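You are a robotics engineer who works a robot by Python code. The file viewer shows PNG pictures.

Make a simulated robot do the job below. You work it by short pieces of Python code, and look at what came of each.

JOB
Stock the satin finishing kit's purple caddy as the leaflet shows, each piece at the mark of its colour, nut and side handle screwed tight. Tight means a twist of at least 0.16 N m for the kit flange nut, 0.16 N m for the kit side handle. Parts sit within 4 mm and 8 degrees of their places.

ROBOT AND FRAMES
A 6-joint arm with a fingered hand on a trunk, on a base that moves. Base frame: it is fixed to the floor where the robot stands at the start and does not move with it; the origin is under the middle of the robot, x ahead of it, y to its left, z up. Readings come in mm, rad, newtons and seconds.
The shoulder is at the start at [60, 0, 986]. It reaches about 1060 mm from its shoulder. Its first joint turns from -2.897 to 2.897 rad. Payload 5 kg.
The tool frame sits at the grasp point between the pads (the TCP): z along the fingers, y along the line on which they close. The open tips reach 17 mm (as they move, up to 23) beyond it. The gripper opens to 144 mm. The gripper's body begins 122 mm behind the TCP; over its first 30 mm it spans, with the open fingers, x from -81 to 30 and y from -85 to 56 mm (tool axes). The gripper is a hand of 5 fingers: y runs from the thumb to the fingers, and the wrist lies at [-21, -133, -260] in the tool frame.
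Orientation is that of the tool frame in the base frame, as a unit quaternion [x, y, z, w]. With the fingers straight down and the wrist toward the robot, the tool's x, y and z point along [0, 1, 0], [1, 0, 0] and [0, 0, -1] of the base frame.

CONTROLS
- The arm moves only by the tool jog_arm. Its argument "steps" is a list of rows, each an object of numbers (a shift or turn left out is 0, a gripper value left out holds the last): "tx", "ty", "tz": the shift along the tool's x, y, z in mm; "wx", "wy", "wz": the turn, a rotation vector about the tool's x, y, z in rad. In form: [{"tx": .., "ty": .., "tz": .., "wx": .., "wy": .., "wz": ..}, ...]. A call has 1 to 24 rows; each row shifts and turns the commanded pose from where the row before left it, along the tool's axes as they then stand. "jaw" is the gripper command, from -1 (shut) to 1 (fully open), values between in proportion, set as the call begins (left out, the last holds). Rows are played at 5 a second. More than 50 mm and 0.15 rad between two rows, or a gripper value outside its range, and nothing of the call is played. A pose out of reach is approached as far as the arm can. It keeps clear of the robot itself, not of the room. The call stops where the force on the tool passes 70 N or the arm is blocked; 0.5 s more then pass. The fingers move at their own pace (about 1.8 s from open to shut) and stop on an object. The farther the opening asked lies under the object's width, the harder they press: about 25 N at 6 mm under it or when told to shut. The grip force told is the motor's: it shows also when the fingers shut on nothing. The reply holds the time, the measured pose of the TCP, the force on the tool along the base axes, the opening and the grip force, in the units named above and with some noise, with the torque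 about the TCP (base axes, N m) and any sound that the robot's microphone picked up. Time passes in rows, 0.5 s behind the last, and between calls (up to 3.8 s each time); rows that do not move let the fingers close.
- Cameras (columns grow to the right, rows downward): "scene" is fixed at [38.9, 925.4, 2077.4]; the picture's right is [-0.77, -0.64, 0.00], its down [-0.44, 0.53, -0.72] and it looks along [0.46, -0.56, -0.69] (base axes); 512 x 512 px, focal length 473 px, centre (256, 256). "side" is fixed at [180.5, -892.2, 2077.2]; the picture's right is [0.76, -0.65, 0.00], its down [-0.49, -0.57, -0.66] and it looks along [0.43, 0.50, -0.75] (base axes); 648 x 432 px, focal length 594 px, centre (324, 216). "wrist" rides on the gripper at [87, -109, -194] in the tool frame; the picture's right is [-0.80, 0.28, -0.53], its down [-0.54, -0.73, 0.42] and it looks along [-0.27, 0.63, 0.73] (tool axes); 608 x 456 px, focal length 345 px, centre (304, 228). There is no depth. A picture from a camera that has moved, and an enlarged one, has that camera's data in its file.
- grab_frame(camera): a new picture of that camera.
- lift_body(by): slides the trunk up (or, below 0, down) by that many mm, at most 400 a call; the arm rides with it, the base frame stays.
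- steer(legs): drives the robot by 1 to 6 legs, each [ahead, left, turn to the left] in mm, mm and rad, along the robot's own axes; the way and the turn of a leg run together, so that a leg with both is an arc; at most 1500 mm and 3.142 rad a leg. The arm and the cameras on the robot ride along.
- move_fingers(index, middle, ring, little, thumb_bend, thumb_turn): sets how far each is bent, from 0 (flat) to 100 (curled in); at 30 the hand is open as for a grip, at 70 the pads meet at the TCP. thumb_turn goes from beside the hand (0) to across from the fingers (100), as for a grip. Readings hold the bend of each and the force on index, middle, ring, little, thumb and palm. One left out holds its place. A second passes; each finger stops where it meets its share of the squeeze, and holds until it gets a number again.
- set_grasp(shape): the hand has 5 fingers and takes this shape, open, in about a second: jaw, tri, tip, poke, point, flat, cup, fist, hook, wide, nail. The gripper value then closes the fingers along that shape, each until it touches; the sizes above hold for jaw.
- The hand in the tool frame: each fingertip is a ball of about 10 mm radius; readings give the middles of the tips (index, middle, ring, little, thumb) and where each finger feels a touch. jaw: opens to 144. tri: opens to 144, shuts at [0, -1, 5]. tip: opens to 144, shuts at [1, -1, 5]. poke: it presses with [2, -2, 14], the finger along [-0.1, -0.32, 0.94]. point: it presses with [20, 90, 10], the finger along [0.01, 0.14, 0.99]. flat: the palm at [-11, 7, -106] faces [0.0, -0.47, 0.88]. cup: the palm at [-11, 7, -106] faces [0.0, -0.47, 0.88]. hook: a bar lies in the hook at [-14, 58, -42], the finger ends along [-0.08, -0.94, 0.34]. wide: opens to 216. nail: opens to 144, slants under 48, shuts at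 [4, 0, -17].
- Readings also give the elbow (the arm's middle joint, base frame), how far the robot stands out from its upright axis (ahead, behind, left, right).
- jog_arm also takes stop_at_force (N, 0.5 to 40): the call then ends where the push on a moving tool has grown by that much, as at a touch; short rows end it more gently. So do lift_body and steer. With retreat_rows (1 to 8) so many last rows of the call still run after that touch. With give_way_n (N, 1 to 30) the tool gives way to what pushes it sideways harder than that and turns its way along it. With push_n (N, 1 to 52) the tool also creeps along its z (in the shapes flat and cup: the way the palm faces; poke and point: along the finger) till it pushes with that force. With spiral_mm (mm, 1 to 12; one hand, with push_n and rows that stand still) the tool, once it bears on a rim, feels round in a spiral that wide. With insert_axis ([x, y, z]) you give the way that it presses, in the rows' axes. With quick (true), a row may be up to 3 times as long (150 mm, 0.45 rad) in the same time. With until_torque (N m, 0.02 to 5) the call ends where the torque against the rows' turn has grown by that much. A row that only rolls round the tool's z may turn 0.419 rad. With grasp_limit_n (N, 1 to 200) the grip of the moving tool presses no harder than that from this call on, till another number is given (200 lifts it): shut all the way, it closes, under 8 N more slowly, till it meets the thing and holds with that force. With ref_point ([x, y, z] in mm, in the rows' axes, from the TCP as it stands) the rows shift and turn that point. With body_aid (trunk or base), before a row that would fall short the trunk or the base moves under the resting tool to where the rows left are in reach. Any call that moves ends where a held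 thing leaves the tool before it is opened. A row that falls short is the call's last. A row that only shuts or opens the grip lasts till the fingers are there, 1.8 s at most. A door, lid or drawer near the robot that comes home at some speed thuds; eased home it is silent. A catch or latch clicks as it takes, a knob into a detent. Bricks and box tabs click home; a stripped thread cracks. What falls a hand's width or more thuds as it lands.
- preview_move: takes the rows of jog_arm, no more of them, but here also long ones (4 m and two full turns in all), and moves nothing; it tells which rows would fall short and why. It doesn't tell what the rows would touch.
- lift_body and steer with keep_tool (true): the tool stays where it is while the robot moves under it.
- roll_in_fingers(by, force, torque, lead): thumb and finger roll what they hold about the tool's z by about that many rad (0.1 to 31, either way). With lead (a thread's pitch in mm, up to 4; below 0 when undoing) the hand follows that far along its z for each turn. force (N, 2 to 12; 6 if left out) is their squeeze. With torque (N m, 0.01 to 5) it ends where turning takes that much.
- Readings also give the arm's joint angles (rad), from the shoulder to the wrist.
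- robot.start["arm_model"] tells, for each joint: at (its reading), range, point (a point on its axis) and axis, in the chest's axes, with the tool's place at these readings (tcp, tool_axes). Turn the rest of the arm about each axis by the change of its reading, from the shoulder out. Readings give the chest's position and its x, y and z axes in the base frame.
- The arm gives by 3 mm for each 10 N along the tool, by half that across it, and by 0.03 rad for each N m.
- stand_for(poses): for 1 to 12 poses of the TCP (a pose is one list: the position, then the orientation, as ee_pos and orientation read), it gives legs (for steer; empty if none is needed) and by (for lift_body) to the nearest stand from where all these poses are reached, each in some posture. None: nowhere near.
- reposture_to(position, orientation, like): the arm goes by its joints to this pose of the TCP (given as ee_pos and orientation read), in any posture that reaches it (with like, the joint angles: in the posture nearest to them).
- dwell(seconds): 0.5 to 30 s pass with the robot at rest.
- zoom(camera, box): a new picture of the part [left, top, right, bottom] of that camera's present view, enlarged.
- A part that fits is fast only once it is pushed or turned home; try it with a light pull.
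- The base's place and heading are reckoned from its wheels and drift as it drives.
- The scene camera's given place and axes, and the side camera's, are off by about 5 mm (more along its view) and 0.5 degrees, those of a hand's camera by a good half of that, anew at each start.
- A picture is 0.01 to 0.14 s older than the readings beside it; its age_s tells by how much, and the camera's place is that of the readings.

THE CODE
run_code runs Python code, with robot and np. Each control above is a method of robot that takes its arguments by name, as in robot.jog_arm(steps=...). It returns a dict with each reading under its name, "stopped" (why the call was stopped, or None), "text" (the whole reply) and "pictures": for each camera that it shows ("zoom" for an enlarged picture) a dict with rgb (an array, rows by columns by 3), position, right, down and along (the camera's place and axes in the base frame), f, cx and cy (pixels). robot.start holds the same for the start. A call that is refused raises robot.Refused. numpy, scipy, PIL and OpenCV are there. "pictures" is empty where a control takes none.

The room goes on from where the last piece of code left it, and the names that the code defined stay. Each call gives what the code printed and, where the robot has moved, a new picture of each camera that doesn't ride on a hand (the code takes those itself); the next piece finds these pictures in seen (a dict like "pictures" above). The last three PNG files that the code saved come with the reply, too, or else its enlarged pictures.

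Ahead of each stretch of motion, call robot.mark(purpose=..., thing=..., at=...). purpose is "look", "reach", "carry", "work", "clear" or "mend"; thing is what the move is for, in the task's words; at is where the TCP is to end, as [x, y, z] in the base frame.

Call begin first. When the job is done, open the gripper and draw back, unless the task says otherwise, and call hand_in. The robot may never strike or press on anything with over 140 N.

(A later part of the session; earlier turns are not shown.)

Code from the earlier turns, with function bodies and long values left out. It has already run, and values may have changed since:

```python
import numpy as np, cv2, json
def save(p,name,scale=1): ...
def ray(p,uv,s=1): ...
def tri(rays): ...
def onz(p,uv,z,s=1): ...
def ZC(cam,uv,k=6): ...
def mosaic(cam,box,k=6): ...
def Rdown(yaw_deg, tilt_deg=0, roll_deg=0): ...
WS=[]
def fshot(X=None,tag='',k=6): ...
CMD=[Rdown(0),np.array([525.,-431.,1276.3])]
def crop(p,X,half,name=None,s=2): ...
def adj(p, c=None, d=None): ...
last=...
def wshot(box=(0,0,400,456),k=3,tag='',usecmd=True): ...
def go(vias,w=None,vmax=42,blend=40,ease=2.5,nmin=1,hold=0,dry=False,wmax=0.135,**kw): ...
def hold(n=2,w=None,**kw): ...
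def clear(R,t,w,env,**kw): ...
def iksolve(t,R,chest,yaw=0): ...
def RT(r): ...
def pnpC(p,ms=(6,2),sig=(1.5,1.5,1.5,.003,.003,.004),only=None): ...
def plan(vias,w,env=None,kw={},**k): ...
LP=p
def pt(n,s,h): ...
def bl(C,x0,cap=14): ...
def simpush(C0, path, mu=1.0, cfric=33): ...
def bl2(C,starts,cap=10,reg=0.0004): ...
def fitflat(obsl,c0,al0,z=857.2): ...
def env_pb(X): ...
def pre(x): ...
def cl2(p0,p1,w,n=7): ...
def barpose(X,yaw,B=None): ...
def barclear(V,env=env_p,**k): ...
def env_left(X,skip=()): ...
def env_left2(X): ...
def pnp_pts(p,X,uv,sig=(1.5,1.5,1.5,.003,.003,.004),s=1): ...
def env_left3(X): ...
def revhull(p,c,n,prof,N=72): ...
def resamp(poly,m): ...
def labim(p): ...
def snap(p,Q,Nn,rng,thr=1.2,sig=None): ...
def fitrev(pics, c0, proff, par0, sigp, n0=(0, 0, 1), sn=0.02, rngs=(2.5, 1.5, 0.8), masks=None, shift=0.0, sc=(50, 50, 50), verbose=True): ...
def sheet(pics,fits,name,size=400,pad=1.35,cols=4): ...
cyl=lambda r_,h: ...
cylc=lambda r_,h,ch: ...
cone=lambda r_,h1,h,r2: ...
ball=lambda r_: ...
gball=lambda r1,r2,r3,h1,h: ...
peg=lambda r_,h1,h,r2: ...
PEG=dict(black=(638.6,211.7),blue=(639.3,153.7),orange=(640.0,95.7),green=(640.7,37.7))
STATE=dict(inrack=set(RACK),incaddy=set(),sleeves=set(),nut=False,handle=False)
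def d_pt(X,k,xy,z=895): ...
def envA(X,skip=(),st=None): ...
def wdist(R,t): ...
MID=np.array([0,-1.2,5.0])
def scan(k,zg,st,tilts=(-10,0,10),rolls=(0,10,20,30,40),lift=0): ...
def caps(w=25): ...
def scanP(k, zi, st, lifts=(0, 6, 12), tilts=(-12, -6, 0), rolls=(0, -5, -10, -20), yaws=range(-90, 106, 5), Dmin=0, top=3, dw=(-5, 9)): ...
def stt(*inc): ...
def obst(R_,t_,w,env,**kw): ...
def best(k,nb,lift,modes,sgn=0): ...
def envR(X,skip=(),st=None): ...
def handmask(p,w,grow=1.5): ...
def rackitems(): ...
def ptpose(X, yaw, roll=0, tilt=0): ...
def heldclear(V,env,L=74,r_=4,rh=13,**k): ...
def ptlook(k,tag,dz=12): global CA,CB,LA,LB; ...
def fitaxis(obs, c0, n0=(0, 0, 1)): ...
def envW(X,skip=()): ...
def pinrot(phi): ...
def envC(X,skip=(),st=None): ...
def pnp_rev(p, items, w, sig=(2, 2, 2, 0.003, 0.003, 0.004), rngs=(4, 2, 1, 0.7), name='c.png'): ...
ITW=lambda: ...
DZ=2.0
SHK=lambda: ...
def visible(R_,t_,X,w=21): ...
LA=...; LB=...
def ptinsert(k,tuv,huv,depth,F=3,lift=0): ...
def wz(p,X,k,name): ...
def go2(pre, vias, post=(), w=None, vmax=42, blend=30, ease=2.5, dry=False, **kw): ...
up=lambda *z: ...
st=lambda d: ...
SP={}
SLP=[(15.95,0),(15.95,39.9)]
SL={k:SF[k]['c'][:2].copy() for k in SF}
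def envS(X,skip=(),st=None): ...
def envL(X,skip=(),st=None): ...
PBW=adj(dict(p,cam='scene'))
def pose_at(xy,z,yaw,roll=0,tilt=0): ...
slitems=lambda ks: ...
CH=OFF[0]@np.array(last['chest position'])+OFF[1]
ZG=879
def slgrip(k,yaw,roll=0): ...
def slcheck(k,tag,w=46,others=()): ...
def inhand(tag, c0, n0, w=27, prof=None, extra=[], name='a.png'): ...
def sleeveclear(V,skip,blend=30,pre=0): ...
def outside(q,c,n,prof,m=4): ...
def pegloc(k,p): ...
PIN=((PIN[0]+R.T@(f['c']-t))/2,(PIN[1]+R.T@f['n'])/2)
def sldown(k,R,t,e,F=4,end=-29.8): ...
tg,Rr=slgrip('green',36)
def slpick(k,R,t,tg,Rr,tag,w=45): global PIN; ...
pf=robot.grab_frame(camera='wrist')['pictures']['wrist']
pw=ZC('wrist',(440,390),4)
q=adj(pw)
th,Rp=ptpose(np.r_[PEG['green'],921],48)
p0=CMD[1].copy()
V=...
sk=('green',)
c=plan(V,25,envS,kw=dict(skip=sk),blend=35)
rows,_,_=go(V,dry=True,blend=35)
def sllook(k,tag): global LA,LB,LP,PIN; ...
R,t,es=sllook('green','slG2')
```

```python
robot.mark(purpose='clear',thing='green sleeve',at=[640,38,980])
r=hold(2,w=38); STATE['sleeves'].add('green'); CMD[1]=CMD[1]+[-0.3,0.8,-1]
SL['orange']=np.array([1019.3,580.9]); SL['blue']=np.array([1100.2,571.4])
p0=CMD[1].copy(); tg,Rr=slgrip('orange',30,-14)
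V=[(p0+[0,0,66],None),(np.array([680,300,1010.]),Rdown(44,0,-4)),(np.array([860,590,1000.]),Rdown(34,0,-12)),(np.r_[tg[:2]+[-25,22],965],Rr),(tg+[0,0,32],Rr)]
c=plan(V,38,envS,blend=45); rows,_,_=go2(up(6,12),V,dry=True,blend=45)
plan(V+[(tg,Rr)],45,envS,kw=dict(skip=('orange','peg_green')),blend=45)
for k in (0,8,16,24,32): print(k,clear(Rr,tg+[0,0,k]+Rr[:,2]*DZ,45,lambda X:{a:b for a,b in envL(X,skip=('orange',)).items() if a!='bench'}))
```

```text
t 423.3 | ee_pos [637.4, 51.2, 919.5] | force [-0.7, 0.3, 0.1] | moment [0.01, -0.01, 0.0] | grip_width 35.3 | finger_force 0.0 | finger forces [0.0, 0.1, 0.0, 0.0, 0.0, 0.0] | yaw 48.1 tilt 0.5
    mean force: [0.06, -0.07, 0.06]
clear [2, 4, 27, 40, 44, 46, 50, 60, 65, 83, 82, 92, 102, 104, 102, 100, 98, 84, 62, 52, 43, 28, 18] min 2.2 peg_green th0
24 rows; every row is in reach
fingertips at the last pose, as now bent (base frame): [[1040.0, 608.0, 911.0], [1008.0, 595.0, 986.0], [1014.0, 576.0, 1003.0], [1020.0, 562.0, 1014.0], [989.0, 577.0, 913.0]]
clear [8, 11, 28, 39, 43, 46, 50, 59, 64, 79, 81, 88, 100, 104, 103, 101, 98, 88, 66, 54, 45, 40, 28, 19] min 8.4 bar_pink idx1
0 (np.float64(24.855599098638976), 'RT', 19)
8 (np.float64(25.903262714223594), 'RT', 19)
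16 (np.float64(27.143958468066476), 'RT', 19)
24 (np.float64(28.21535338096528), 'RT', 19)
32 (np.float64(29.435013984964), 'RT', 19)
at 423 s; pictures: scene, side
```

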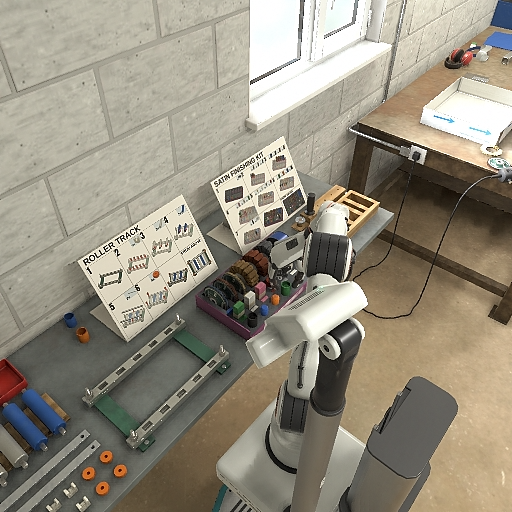

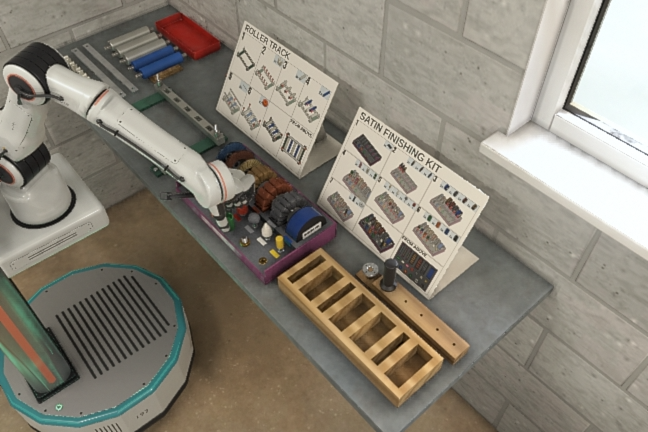

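```python
robot.mark(purpose='reach',thing='orange sleeve',at=[round(x) for x in tg])
r=go2(up(6,12),V,blend=45)
R,t,h=slcheck('orange','slO0',38); print('want',Rr.T@(np.r_[SL['orange'],ZG]-tg-[0,0,32]-Rr[:,2]*DZ))
```

```text
t 429.3 | ee_pos [1015.9, 590.0, 916.7] | force [-0.5, 0.2, -0.8] | moment [-0.01, 0.02, 0.0] | grip_width 35.3 | finger_force 0.0 | finger forces [0.0, 0.1, 0.0, 0.1, 0.1, 0.1] | yaw 30.0 tilt 14.1
    meas-cmd [ 1.89 -5.49 -1.09] [-0.15  0.05  0.02]
d [-1.14  1.04  0.43] [ 0.01 -0.01  0.01] pts [57] med 0.03576207648608093
true-cmd [ 2.09 -3.74 -0.03] [-0.19  0.04  0.03]
grip point in tool [11.99 -1.05 34.95] want [ 0.  -1.2  5. ]
want [ 7.74 -1.2  36.05]
at 429 s; pictures: scene, side, c.png
```

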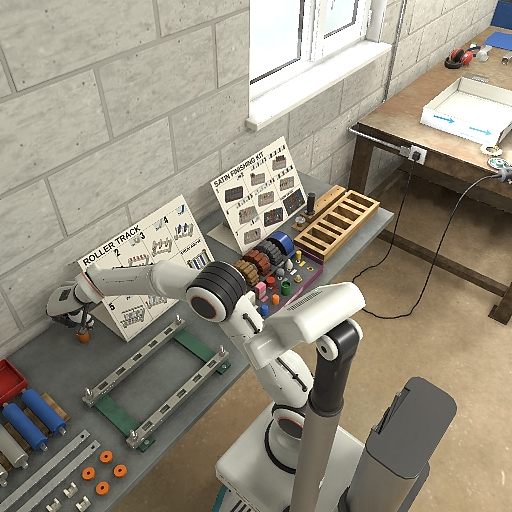

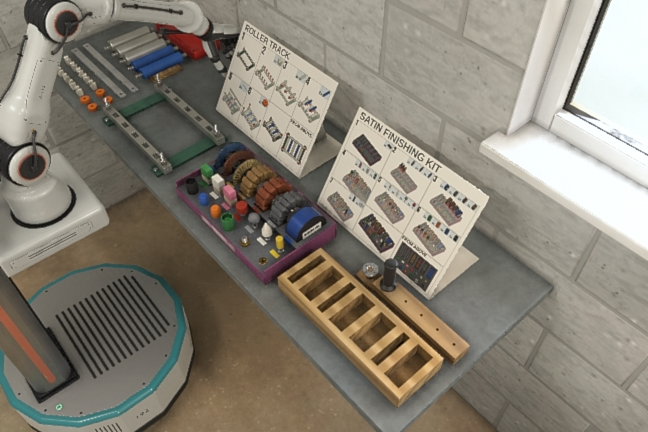

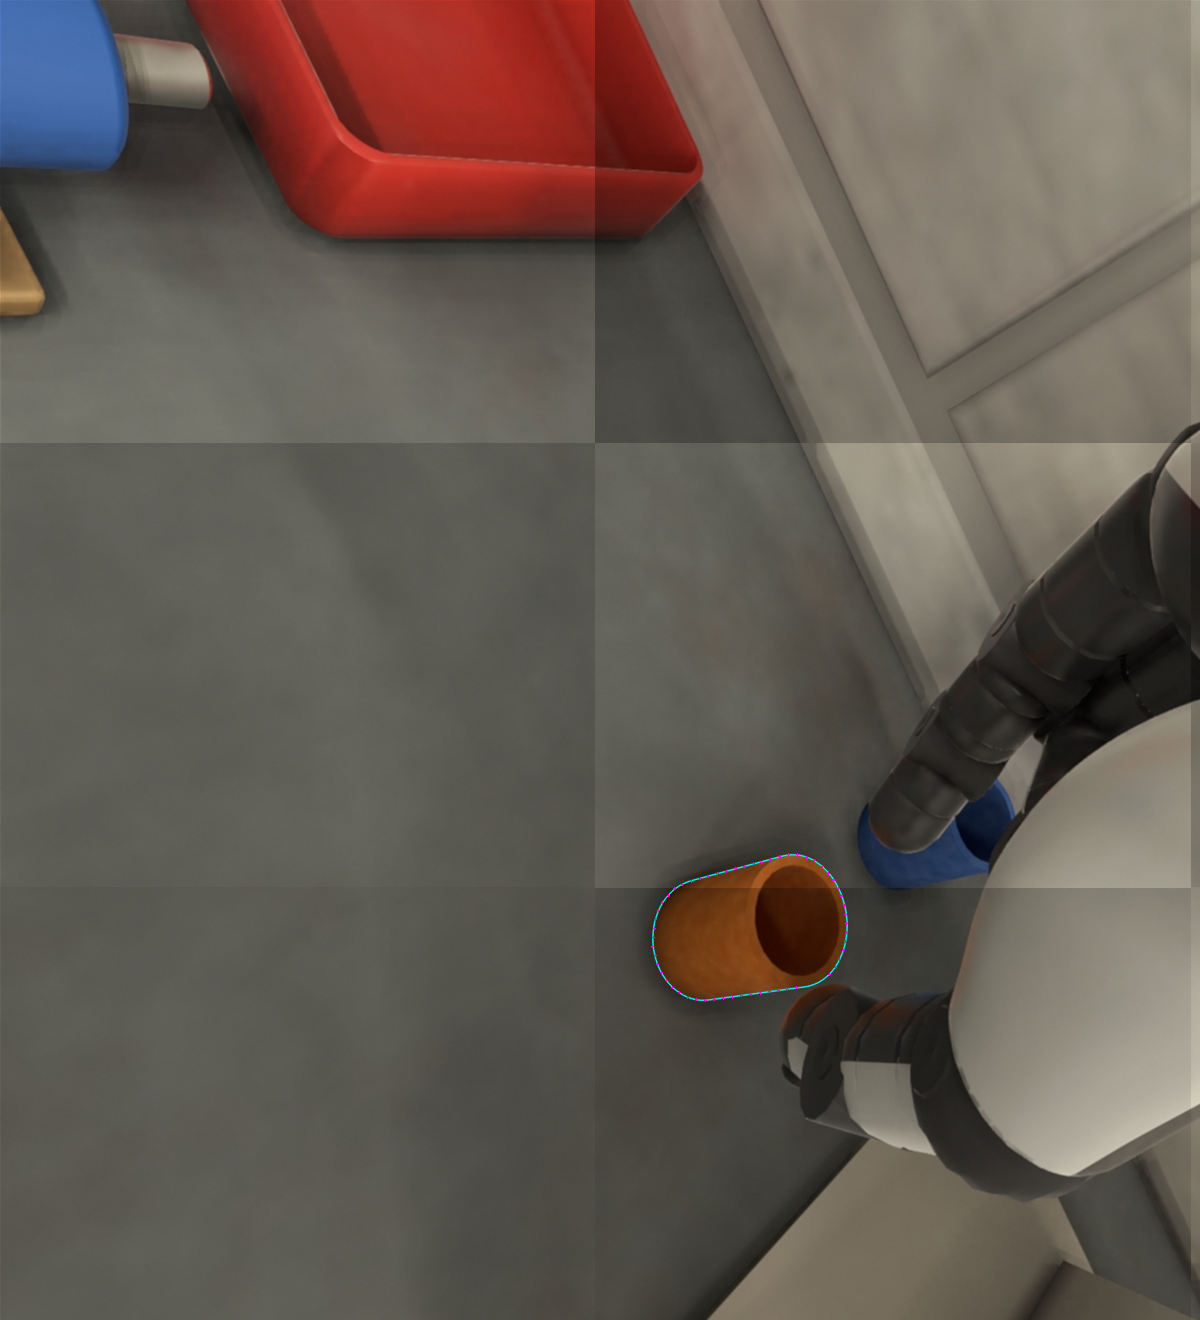

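```python
q=adj(WS[-1]); QO=q
P_,e=tri([ray(q,(928,377),1),ray(PBW,(45,637),2)]); print('block corner',P_,e)
print('wall foot',onz(q,(800,440),847,1),onz(q,(920,690),847,1),onz(q,(690,205),847,1))
pf=mosaic('wrist',[300,250,608,456],3); save(pf,'b.png',1)
slpick('orange',R,t,tg,Rr,'slO1')
```

```text
block corner [1130.01  697.17  918.26] [np.float64(4.394099562070848), np.float64(4.394099562071051)]
wall foot [1142.14  709.08  847.  ] [1145.05  610.9   847.  ] [1140.88  797.38  847.  ]
t 430.6 | ee_pos [1013.2, 596.5, 885.3] | force [0.5, -0.5, -0.1] | moment [-0.03, 0.02, 0.01] | grip_width 39.6 | finger_force 0.0 | finger forces [0.0, 0.1, 0.0, 0.0, 0.0, 0.0] | yaw 30.1 tilt 14.0
    meas-cmd [-0.77  1.02 -0.49] [ 0.19 -0.28  0.07]
d [-1.04  0.7   0.02] [0.   0.01 0.01] pts [38] med 0.03293747094233754
true-cmd [-0.24  2.54 -0.15] [ 0.11 -0.19  0.1 ]
grip point in tool [-2.29 -2.29  5.4 ] want [ 0.  -1.2  5. ]
t 431.8 | ee_pos [1013.2, 594.3, 885.5] | force [0.1, 0.1, 0.9] | moment [0.01, 0.01, 0.01] | grip_width 29.0 | finger_force 9.8 | finger forces [7.7, 0.1, 0.0, 0.0, 7.6, 0.0] | yaw 30.1 tilt 14.0
    mean force: [0.06, -0.02, 0.16] / touch: [[-0.1, 14.7, 5.4], -, -, -, [1.4, -16.8, 3.5]]
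    meas-cmd [-0.76 -1.16 -0.3 ] [ 0.08 -0.09 -0.03]
c [1019.65  580.27  847.24] n [0.01 0.01 1.  ] par [] shifts  pts [41] med 0.026944178837297467
in tool [ 7.84 -1.2  37.34] [-0.24  0.01 -0.97]
[ 7.69 -1.32 37.85]
at 432 s; pictures: scene, side, b.png, c.png, a.png
```

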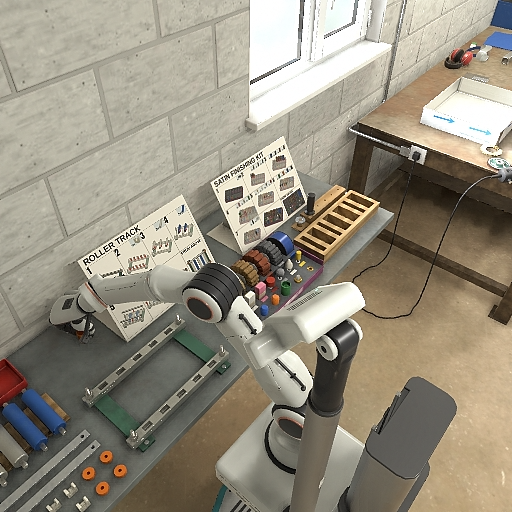

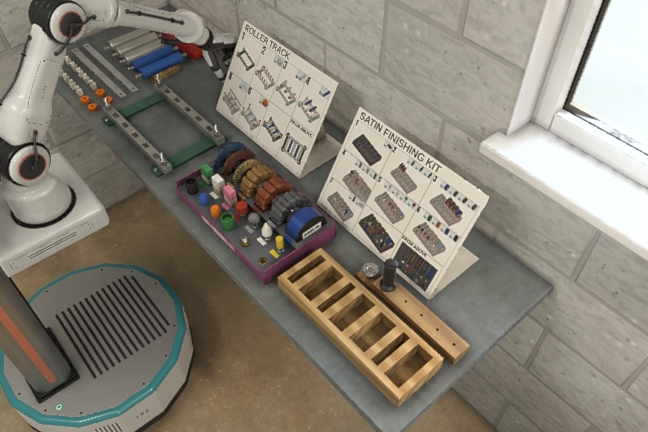

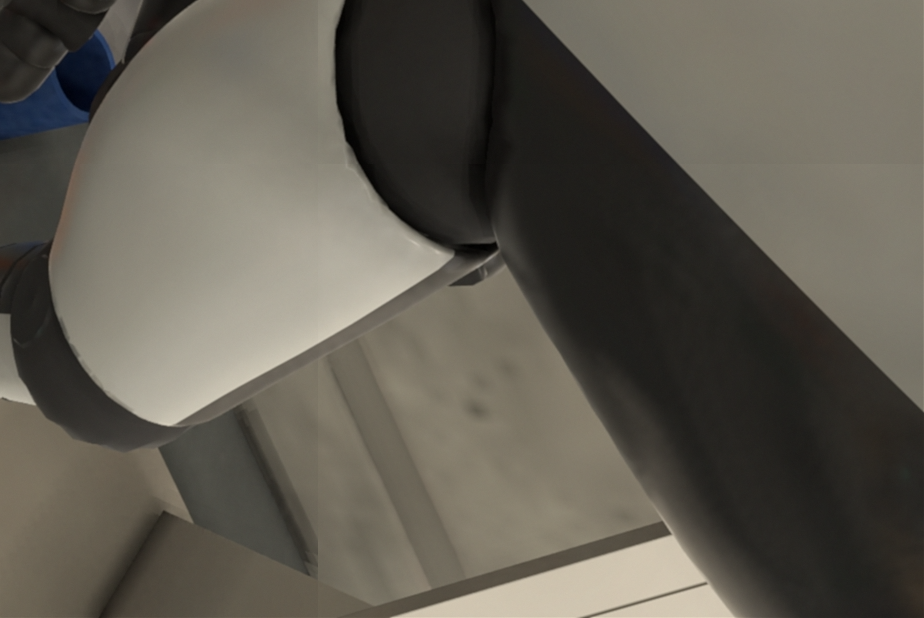

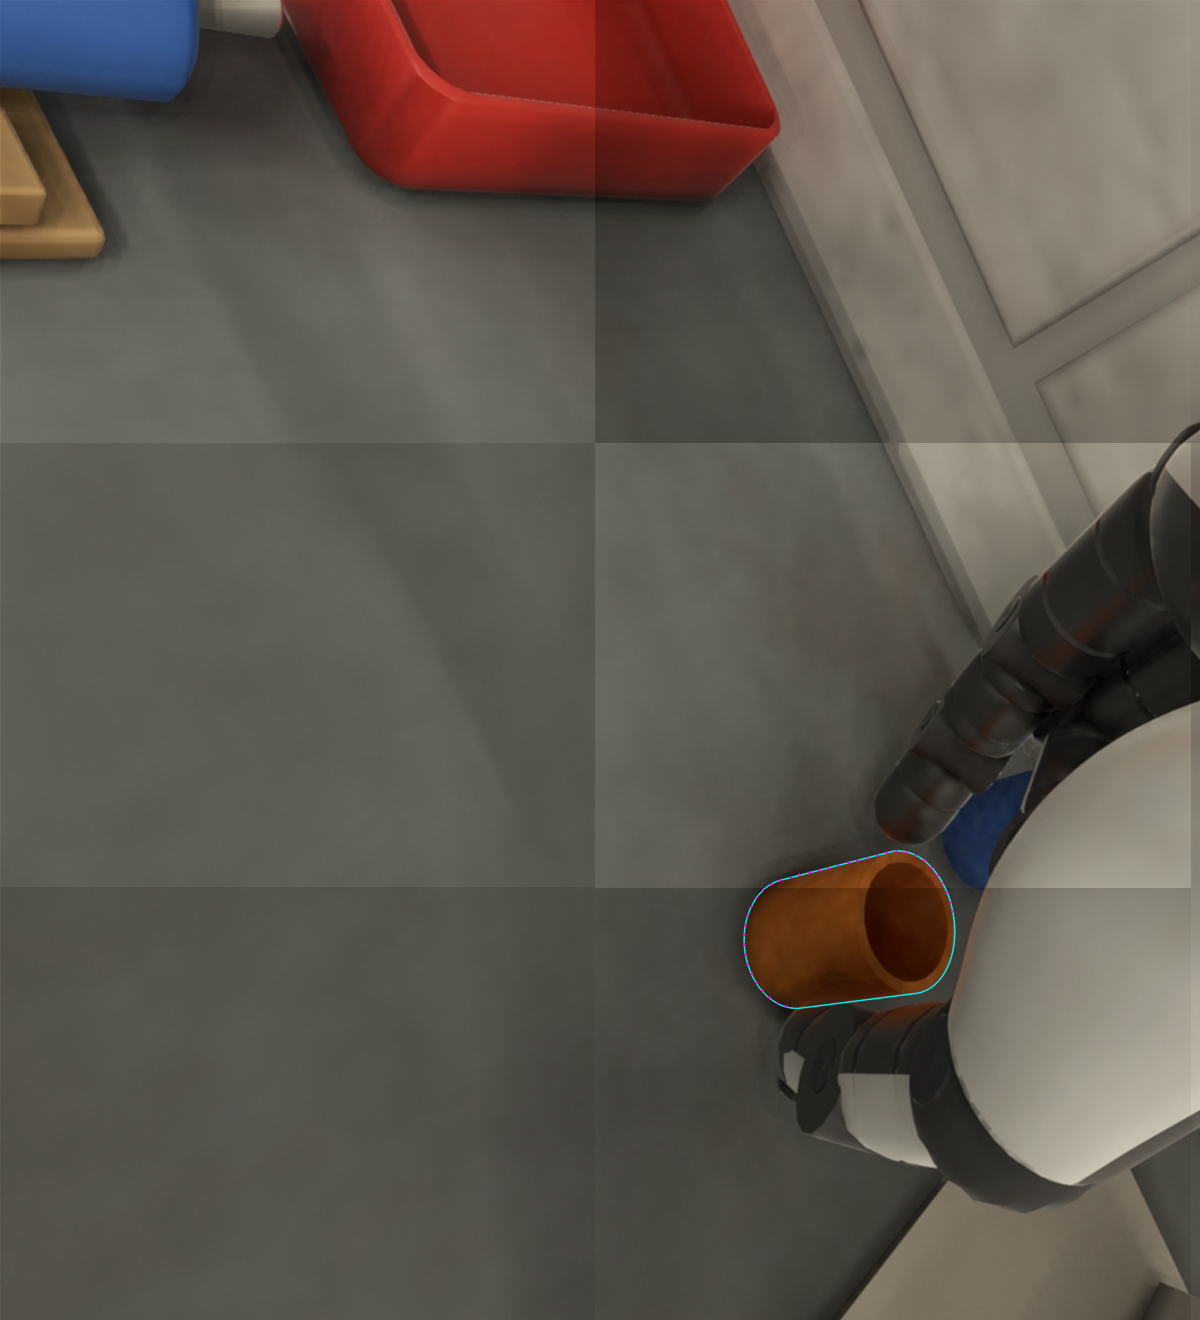

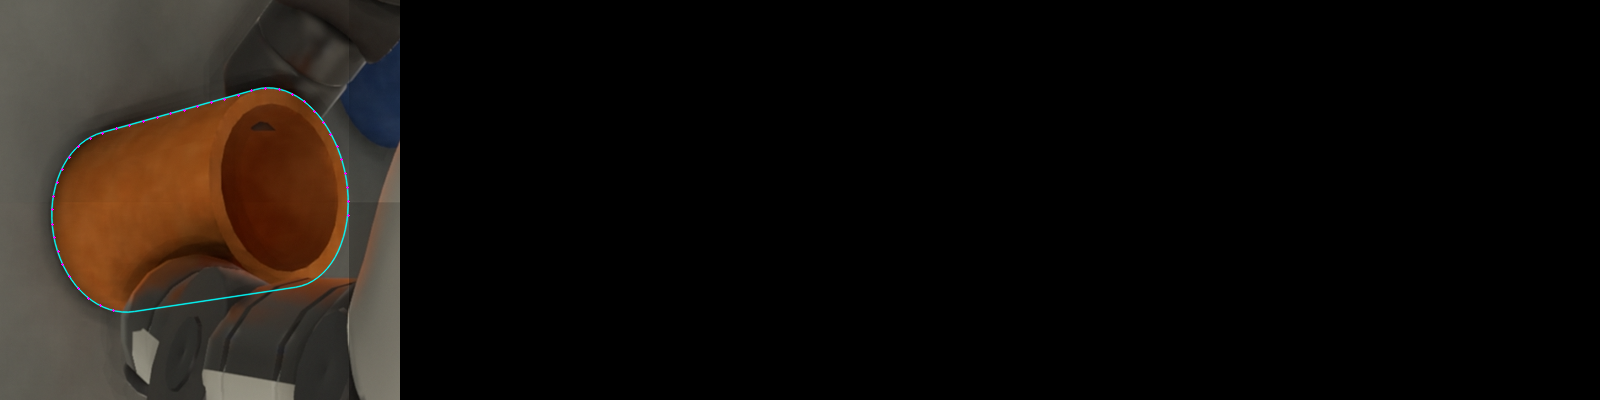

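```python
Q1=adj(WS[-2])
print(tri([ray(QO,(949,411),1),ray(Q1,(1036,382),1),ray(PBW,(45,637),2)]))
print(tri([ray(QO,(928,377),1),ray(Q1,(1014,346),1)]))
print('brace',onz(QO,(1063,1262),850,1),onz(Q1,(1160,1283),850,1))
for yaw in(38,41,44,47,50):
    tt,Rp=ptpose(np.r_[PEG['orange'],881],yaw,-14); tt=tt+Rp[:,2]*DZ
    print(yaw,clear(Rp,tt,25,envS,skip=('peg_orange','orange')),clear(Rp,tt,37,envS,skip=('peg_orange','orange')),iksolve(tt,Rp,CH)[0].round(2))
th,Rp=ptpose(np.r_[PEG['orange'],921],45,-14); p0=CMD[1].copy()
V=[(p0+[-4,4,62],None),(np.array([860,595,1005.]),Rdown(34,0,-14)),(np.array([665,290,1015.]),Rdown(43,0,-14)),(np.r_[th[:2]+[0,25],1010],Rp),(th+[0,0,20],Rp),(th,Rp)]
sk=('orange',); c=plan(V,25,envS,kw=dict(skip=sk),blend=35); sleeveclear(V,sk,35); rows,_,_=go(V,dry=True,blend=35)
```

```text
(array([1147.35,  691.59,  904.93]), [np.float64(0.18183060022141015), np.float64(0.35748496615279557), np.float64(0.21807609926591368)])
(array([1146.89,  704.38,  903.19]), [np.float64(0.2636280022356511), np.float64(0.2636280022357243)])
brace [1086.85  423.58  850.  ] [1087.35  423.67  850.  ]
38 (np.float64(8.308230669721702), 'bar_pink', 1) (np.float64(3.778664598308765), 'bar_pink', 0) [ 1.06 -0.04  0.    2.43  1.28  0.65 -2.39]
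41 (np.float64(9.708465112108343), 'bar_pink', 0) (np.float64(5.600918346056627), 'bar_pink', 0) [ 1.08 -0.02  0.    2.41  1.22  0.7  -2.41]
44 (np.float64(11.167015174095514), 'bar_pink', 0) (np.float64(7.5458917017562435), 'bar_pink', 0) [ 1.1  -0.    0.    2.39  1.16  0.76 -2.44]
47 (np.float64(12.732226900737945), 'bar_pink', 0) (np.float64(9.575071512180909), 'bar_pink', 0) [ 1.11  0.02  0.    2.36  1.11  0.81 -2.47]
50 (np.float64(14.303249371313543), 'peg_green', 3) (np.float64(11.66152429036909), 'bar_pink', 0) [ 1.12  0.04  0.    2.34  1.06  0.86 -2.49]
clear [19, 28, 36, 34, 46, 68, 98, 104, 105, 108, 109, 104, 93, 84, 89, 75, 67, 63, 64, 53, 32, 23] min 19.2 bench th0
held [0, 13, 43, 67, 67, 81, 81, 84, 85, 86, 88, 83, 87, 69, 66, 54, 43, 43, 45, 38, 23, 11]
21 rows; every row is in reach
fingertips at the last pose, as now bent (base frame): [[649.0, 124.0, 955.0], [625.0, 109.0, 1031.0], [636.0, 91.0, 1047.0], [644.0, 81.0, 1060.0], [616.0, 91.0, 955.0]]
at 432 s; pictures: scene, side
```

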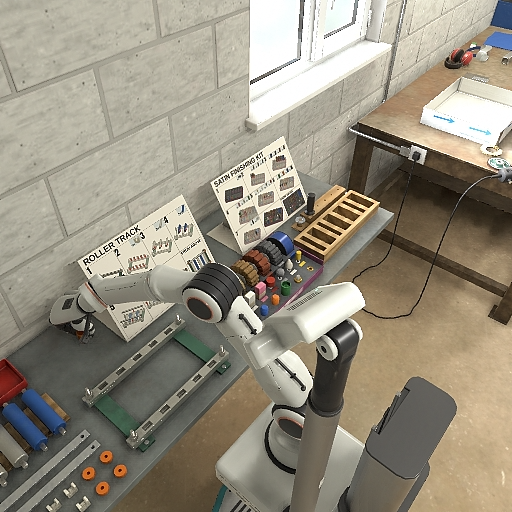

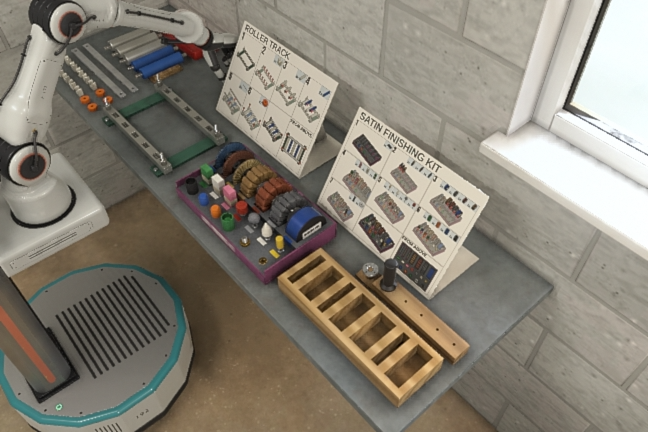

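```python
th,Rp=ptpose(np.r_[PEG['orange'],921],49,-14)
V=[(p0+[-4,4,62],None),(np.array([860,595,1005.]),Rdown(35,0,-14)),(np.array([668,290,1015.]),Rdown(46,0,-14)),(np.r_[th[:2]+[0,25],1010],Rp),(th+[0,0,20],Rp),(th,Rp)]
c=plan(V,25,envS,kw=dict(skip=sk),blend=35); rows,_,_=go(V,dry=True,blend=35); assert c>10
robot.mark(purpose='carry',thing='orange sleeve',at=[round(x) for x in th-[0,0,39]])
r=go(V,blend=35)
R,t,es=sllook('orange','slO2')
```

```text
clear [19, 28, 35, 34, 46, 68, 98, 104, 105, 108, 109, 103, 94, 86, 87, 73, 67, 63, 64, 53, 32, 24] min 19.2 bench th0
21 rows; every row is in reach
fingertips at the last pose, as now bent (base frame): [[648.0, 126.0, 954.0], [625.0, 108.0, 1031.0], [637.0, 91.0, 1047.0], [646.0, 82.0, 1060.0], [617.0, 90.0, 955.0]]
t 437.1 | ee_pos [629.4, 109.0, 958.8] | force [-0.7, 0.2, 0.1] | moment [-0.02, -0.01, 0.02] | grip_width 26.6 | finger_force 10.3 | finger forces [8.5, 0.0, 0.0, 0.1, 8.3, 0.1] | yaw 48.8 tilt 13.6
    touch: [[0.3, 14.4, 6.2], -, -, -, [1.1, -15.9, 3.5]]
    meas-cmd [-6.85  1.23 -0.34] [ 0.38  0.25 -0.2 ]
marks {'rt03': 0.0, 'rt04': 0.0, 'rt05': 0.0, 'rt15': 0.0} d [-0.42  0.29  0.1 ] [-0.01  0.    0.2 ]
c [634.02  96.83 920.69] n [ 0.   -0.01  1.  ] par [] shifts  pts [41] med 0.03240317982747674
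in tool [ 7.64 -1.05 37.51] [-0.24  0.01 -0.97]
d [-1.2   1.04 -0.07] [0.01 0.01 0.01] pts [32] med 0.010226887805116092
true-cmd [-7.35  2.09 -0.29] [ 0.26  0.21 -0.21]
foot rel peg top [-7.36  2.24  9.64] axis [ 0.   -0.01  1.  ]
scene [-6.89  2.28  9.65] 57
side [-6.8   2.22  9.65] 45
at 437 s; pictures: scene, side, c.png, a.png, b.png
```

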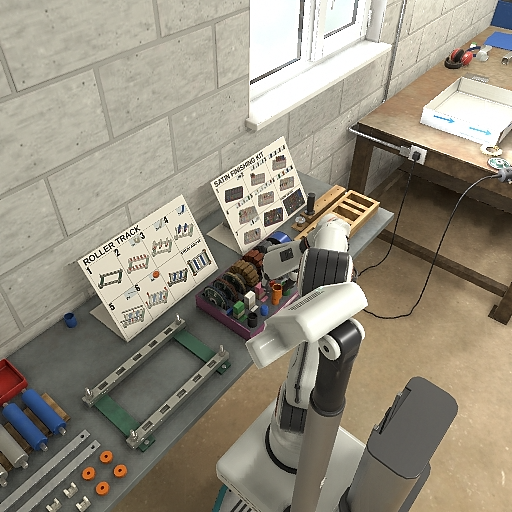

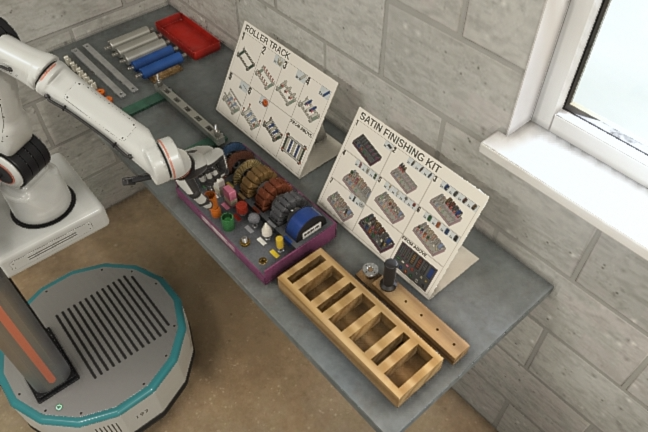

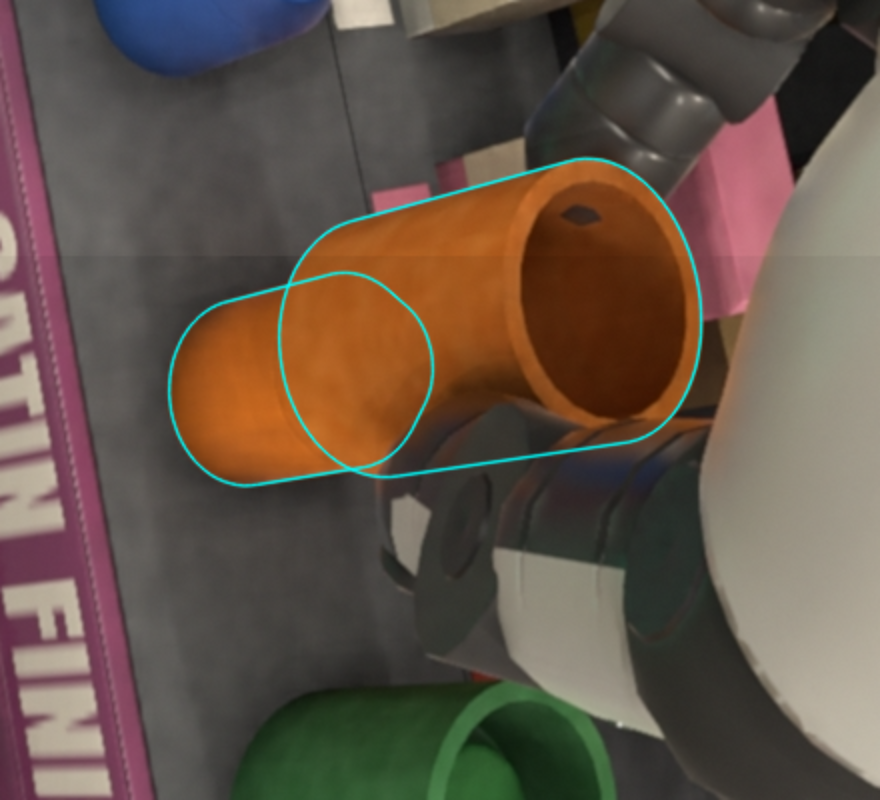

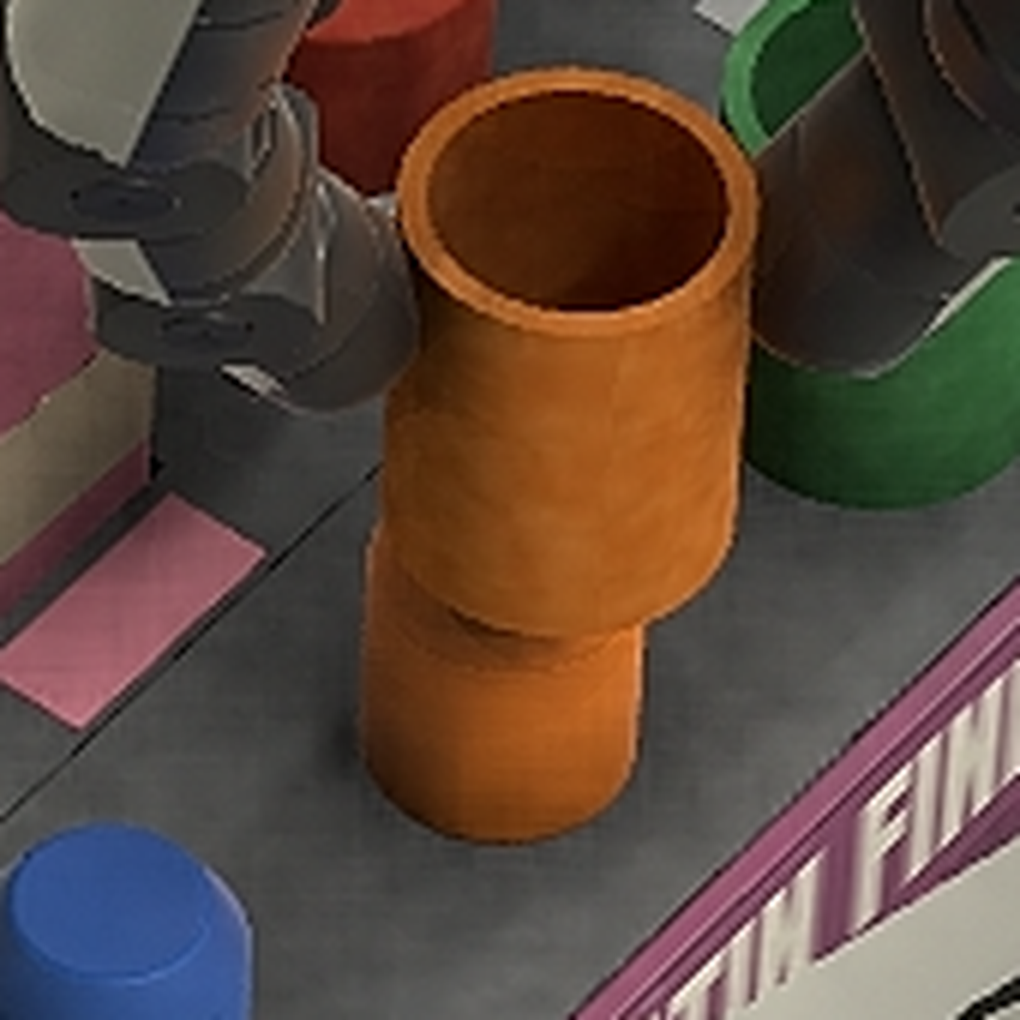

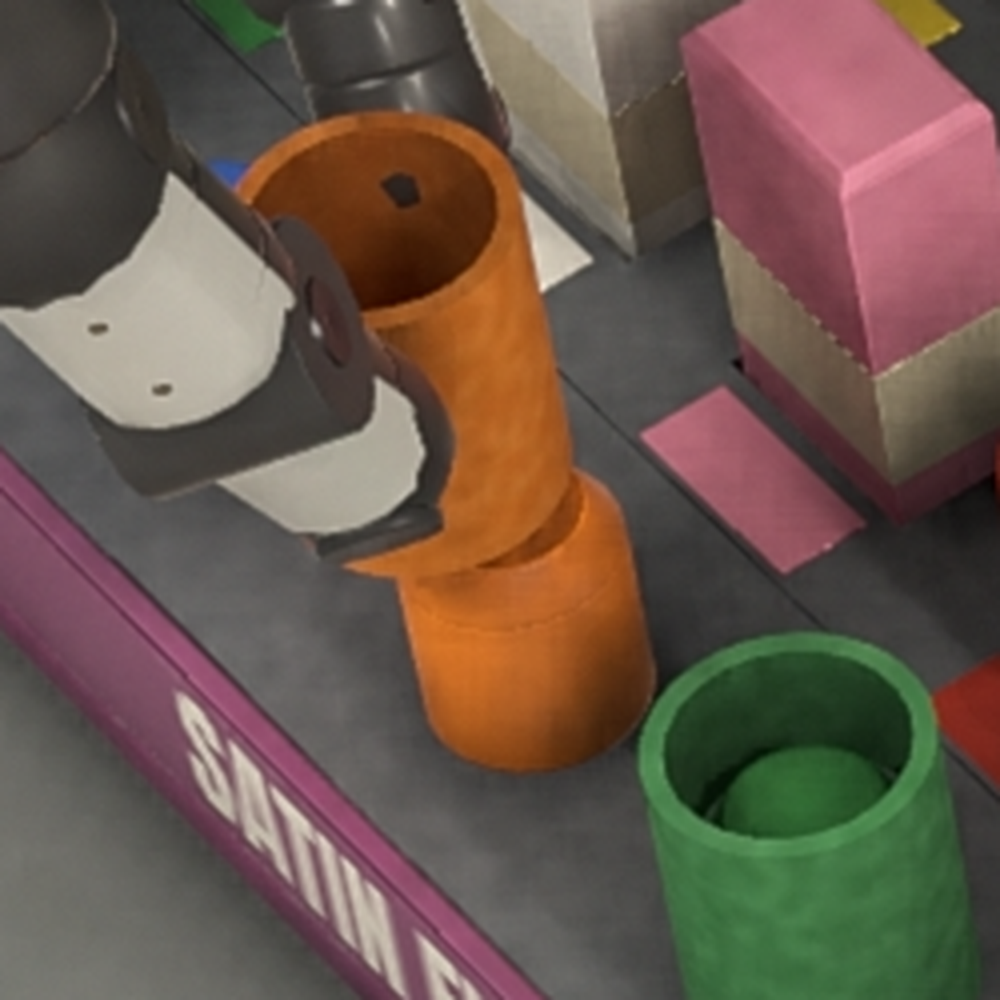

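```python
e=np.mean(es,0); CMD[0],CMD[1]=R,t; c0=t-e
r=go([(c0+[0,0,5],None),(c0+[0,0,-29.3],None)],vmax=5,blend=2,ease=1,stop_at_force=4); print(r['stopped'])
def seatcheck(k):
    X=np.r_[PEG[k],900]; a,b=fshot(X); a,b=adj(a),adj(b)
    f=fitrev([a,b],np.r_[PEG[k],881.5],lambda:SLP,[],[],sn=0.02,sc=(3,3,3),rngs=(3,2,1,0.7)); crop(a,X,100,'a.png',5); crop(b,X,125,'b.png',4)
    print('foot rel seat',f['c']-np.r_[PEG[k],881])
seatcheck('orange')
```

```text
t 439.3 | ee_pos [640.1, 105.7, 929.7] | force [-3.0, -0.2, -0.3] | moment [-0.01, 0.04, 0.01] | grip_width 27.2 | finger_force 9.7 | finger forces [7.5, 0.0, 0.1, 0.0, 9.7, 0.1] | yaw 48.9 tilt 13.7
    touch: [[0.1, 14.0, 5.1], -, -, -, [1.2, -17.2, 3.8]] / stopped in row 9: the force on the tool changed by as much as was asked; the commanded pose now lies on the row's line, as far along as the tool got
    cmd [639.07  96.99 929.7 ]
stopped in row 9: the force on the tool changed by as much as was asked; the commanded pose now lies on the row's line, as far along as the tool got
c [639.1   96.5  884.89] n [ 0.1  -0.05  0.99] par [] shifts  pts [43, 25] med 0.12355629498534151
foot rel seat [-0.9   0.8   3.89]
at 439 s; pictures: scene, side, a.png, b.png
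```

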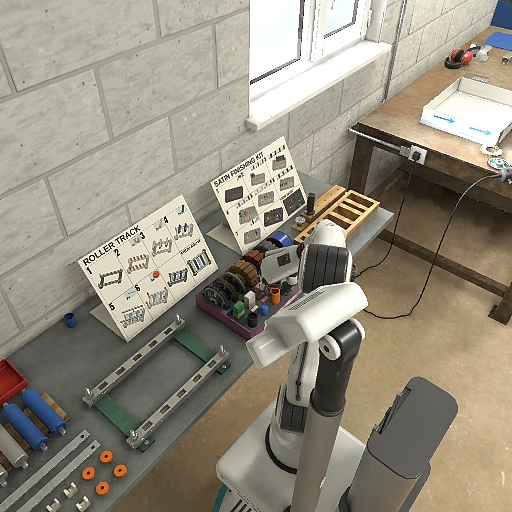

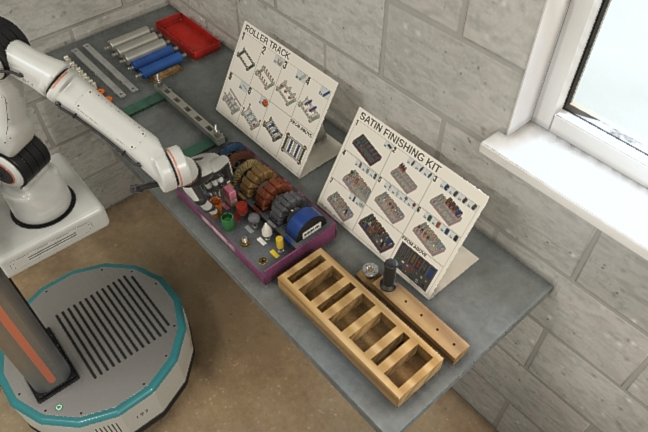

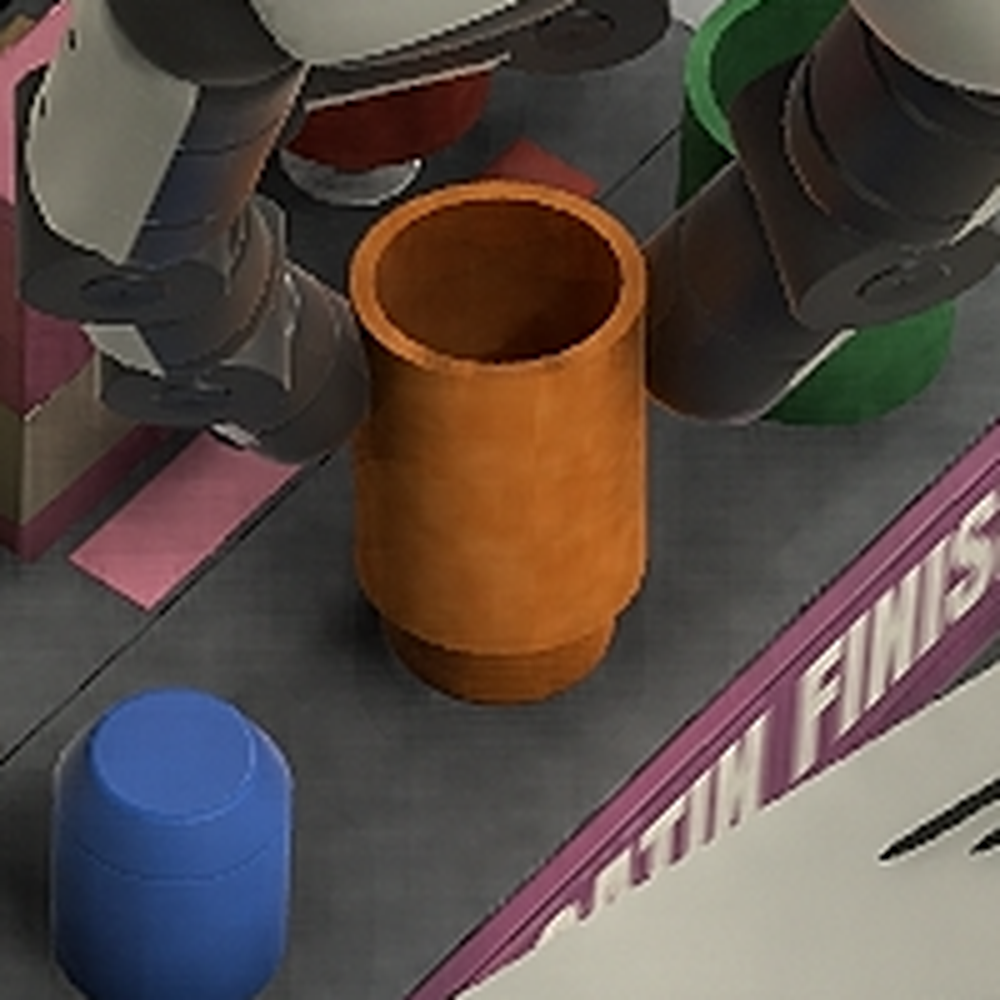

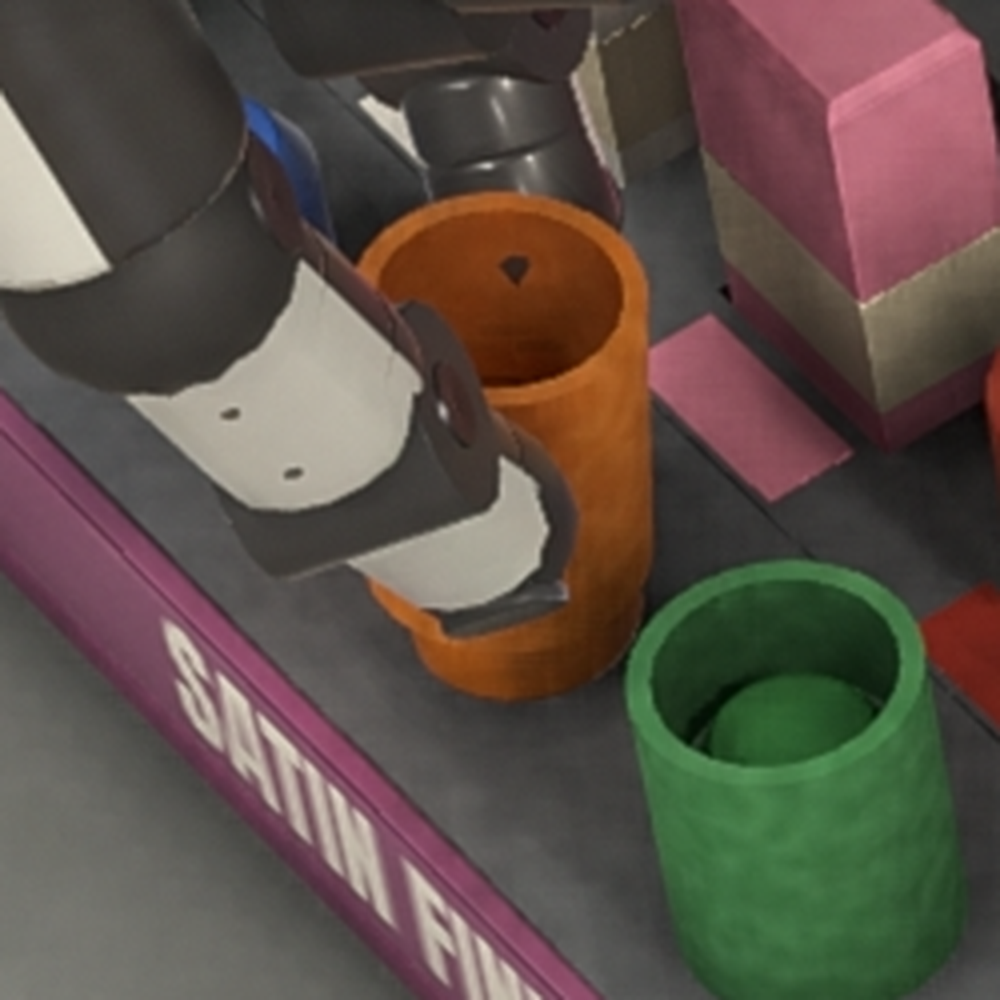

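```python
X=np.r_[PEG['orange'],900]; a,b=fshot(X); a,b=adj(a),adj(b); R2,t2=RT(last); print(t2)
f=fitrev([a,b],np.r_[PEG['orange'],891],lambda:SLP,[],[],n0=(0.07,-0.02,1),sn=0.05,sc=(3,3,3),rngs=(3,2,1,0.7)); sheet([a,b],[f],'a.png')
top=f['c']+32*f['n']; print('grip centre rel peg',top[:2]-PEG['orange'], 'pred from hand',(t2+R2@(PIN[0]+32*PIN[1]))[:2]-PEG['orange'])
```

```text
[643.22  95.02 929.7 ]
c [639.66  96.25 892.49] n [ 0.1  -0.06  0.99] par [] shifts  pts [58, 46] med 0.08193594472657109
grip centre rel peg [ 3.03 -1.22] pred from hand [ 3.95 -2.22]
at 439 s; pictures: a.png
```

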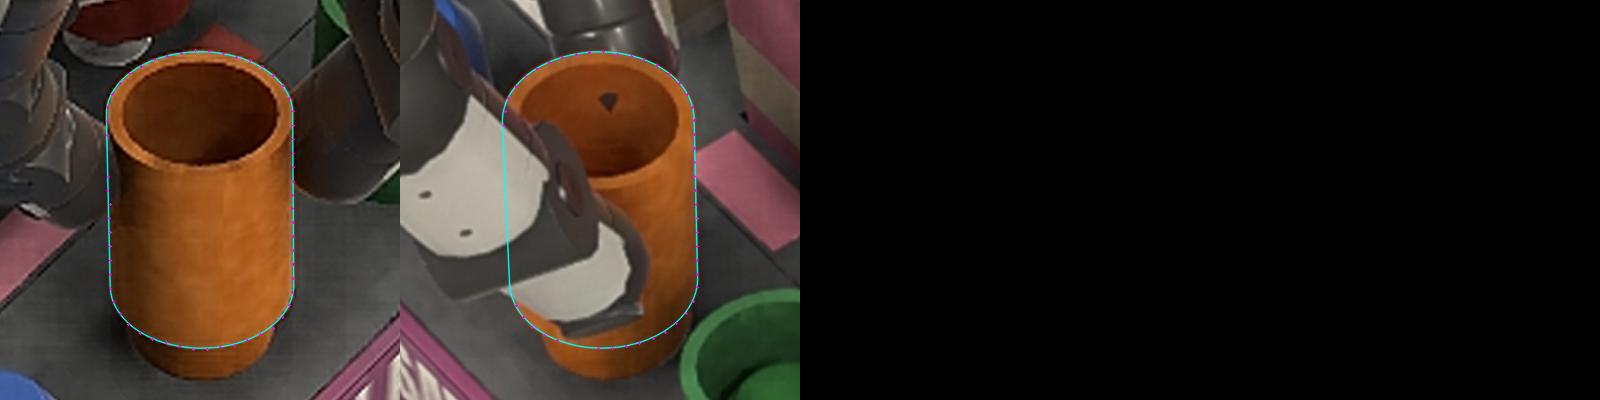

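```python
CMD[0],CMD[1]=R2,t2
r=go([(t2+[-2.8,1.4,-1.5],None),(t2+[-2.8,1.4,-11],None)],vmax=3,blend=1,ease=1,stop_at_force=5); print(r['stopped'])
seatcheck('orange')
```

```text
t 440.6 | ee_pos [637.4, 106.7, 920.2] | force [-2.6, -0.3, 1.5] | moment [-0.04, 0.02, 0.01] | grip_width 27.3 | finger_force 10.6 | finger forces [7.8, 0.0, 0.1, 0.0, 9.6, 0.0] | yaw 48.7 tilt 13.7
    touch: [[0.2, 13.4, 4.2], -, -, -, [1.1, -15.4, 3.2]]
    meas-cmd [ 0.1  -0.39  1.5 ] [ 0.13 -0.05 -0.2 ]
None
c [639.72  96.46 881.68] n [ 0.04 -0.02  1.  ] par [] shifts  pts [58, 47] med 0.08195279833507227
foot rel seat [-0.28  0.76  0.68]
at 441 s; pictures: scene, side, a.png, b.png
```

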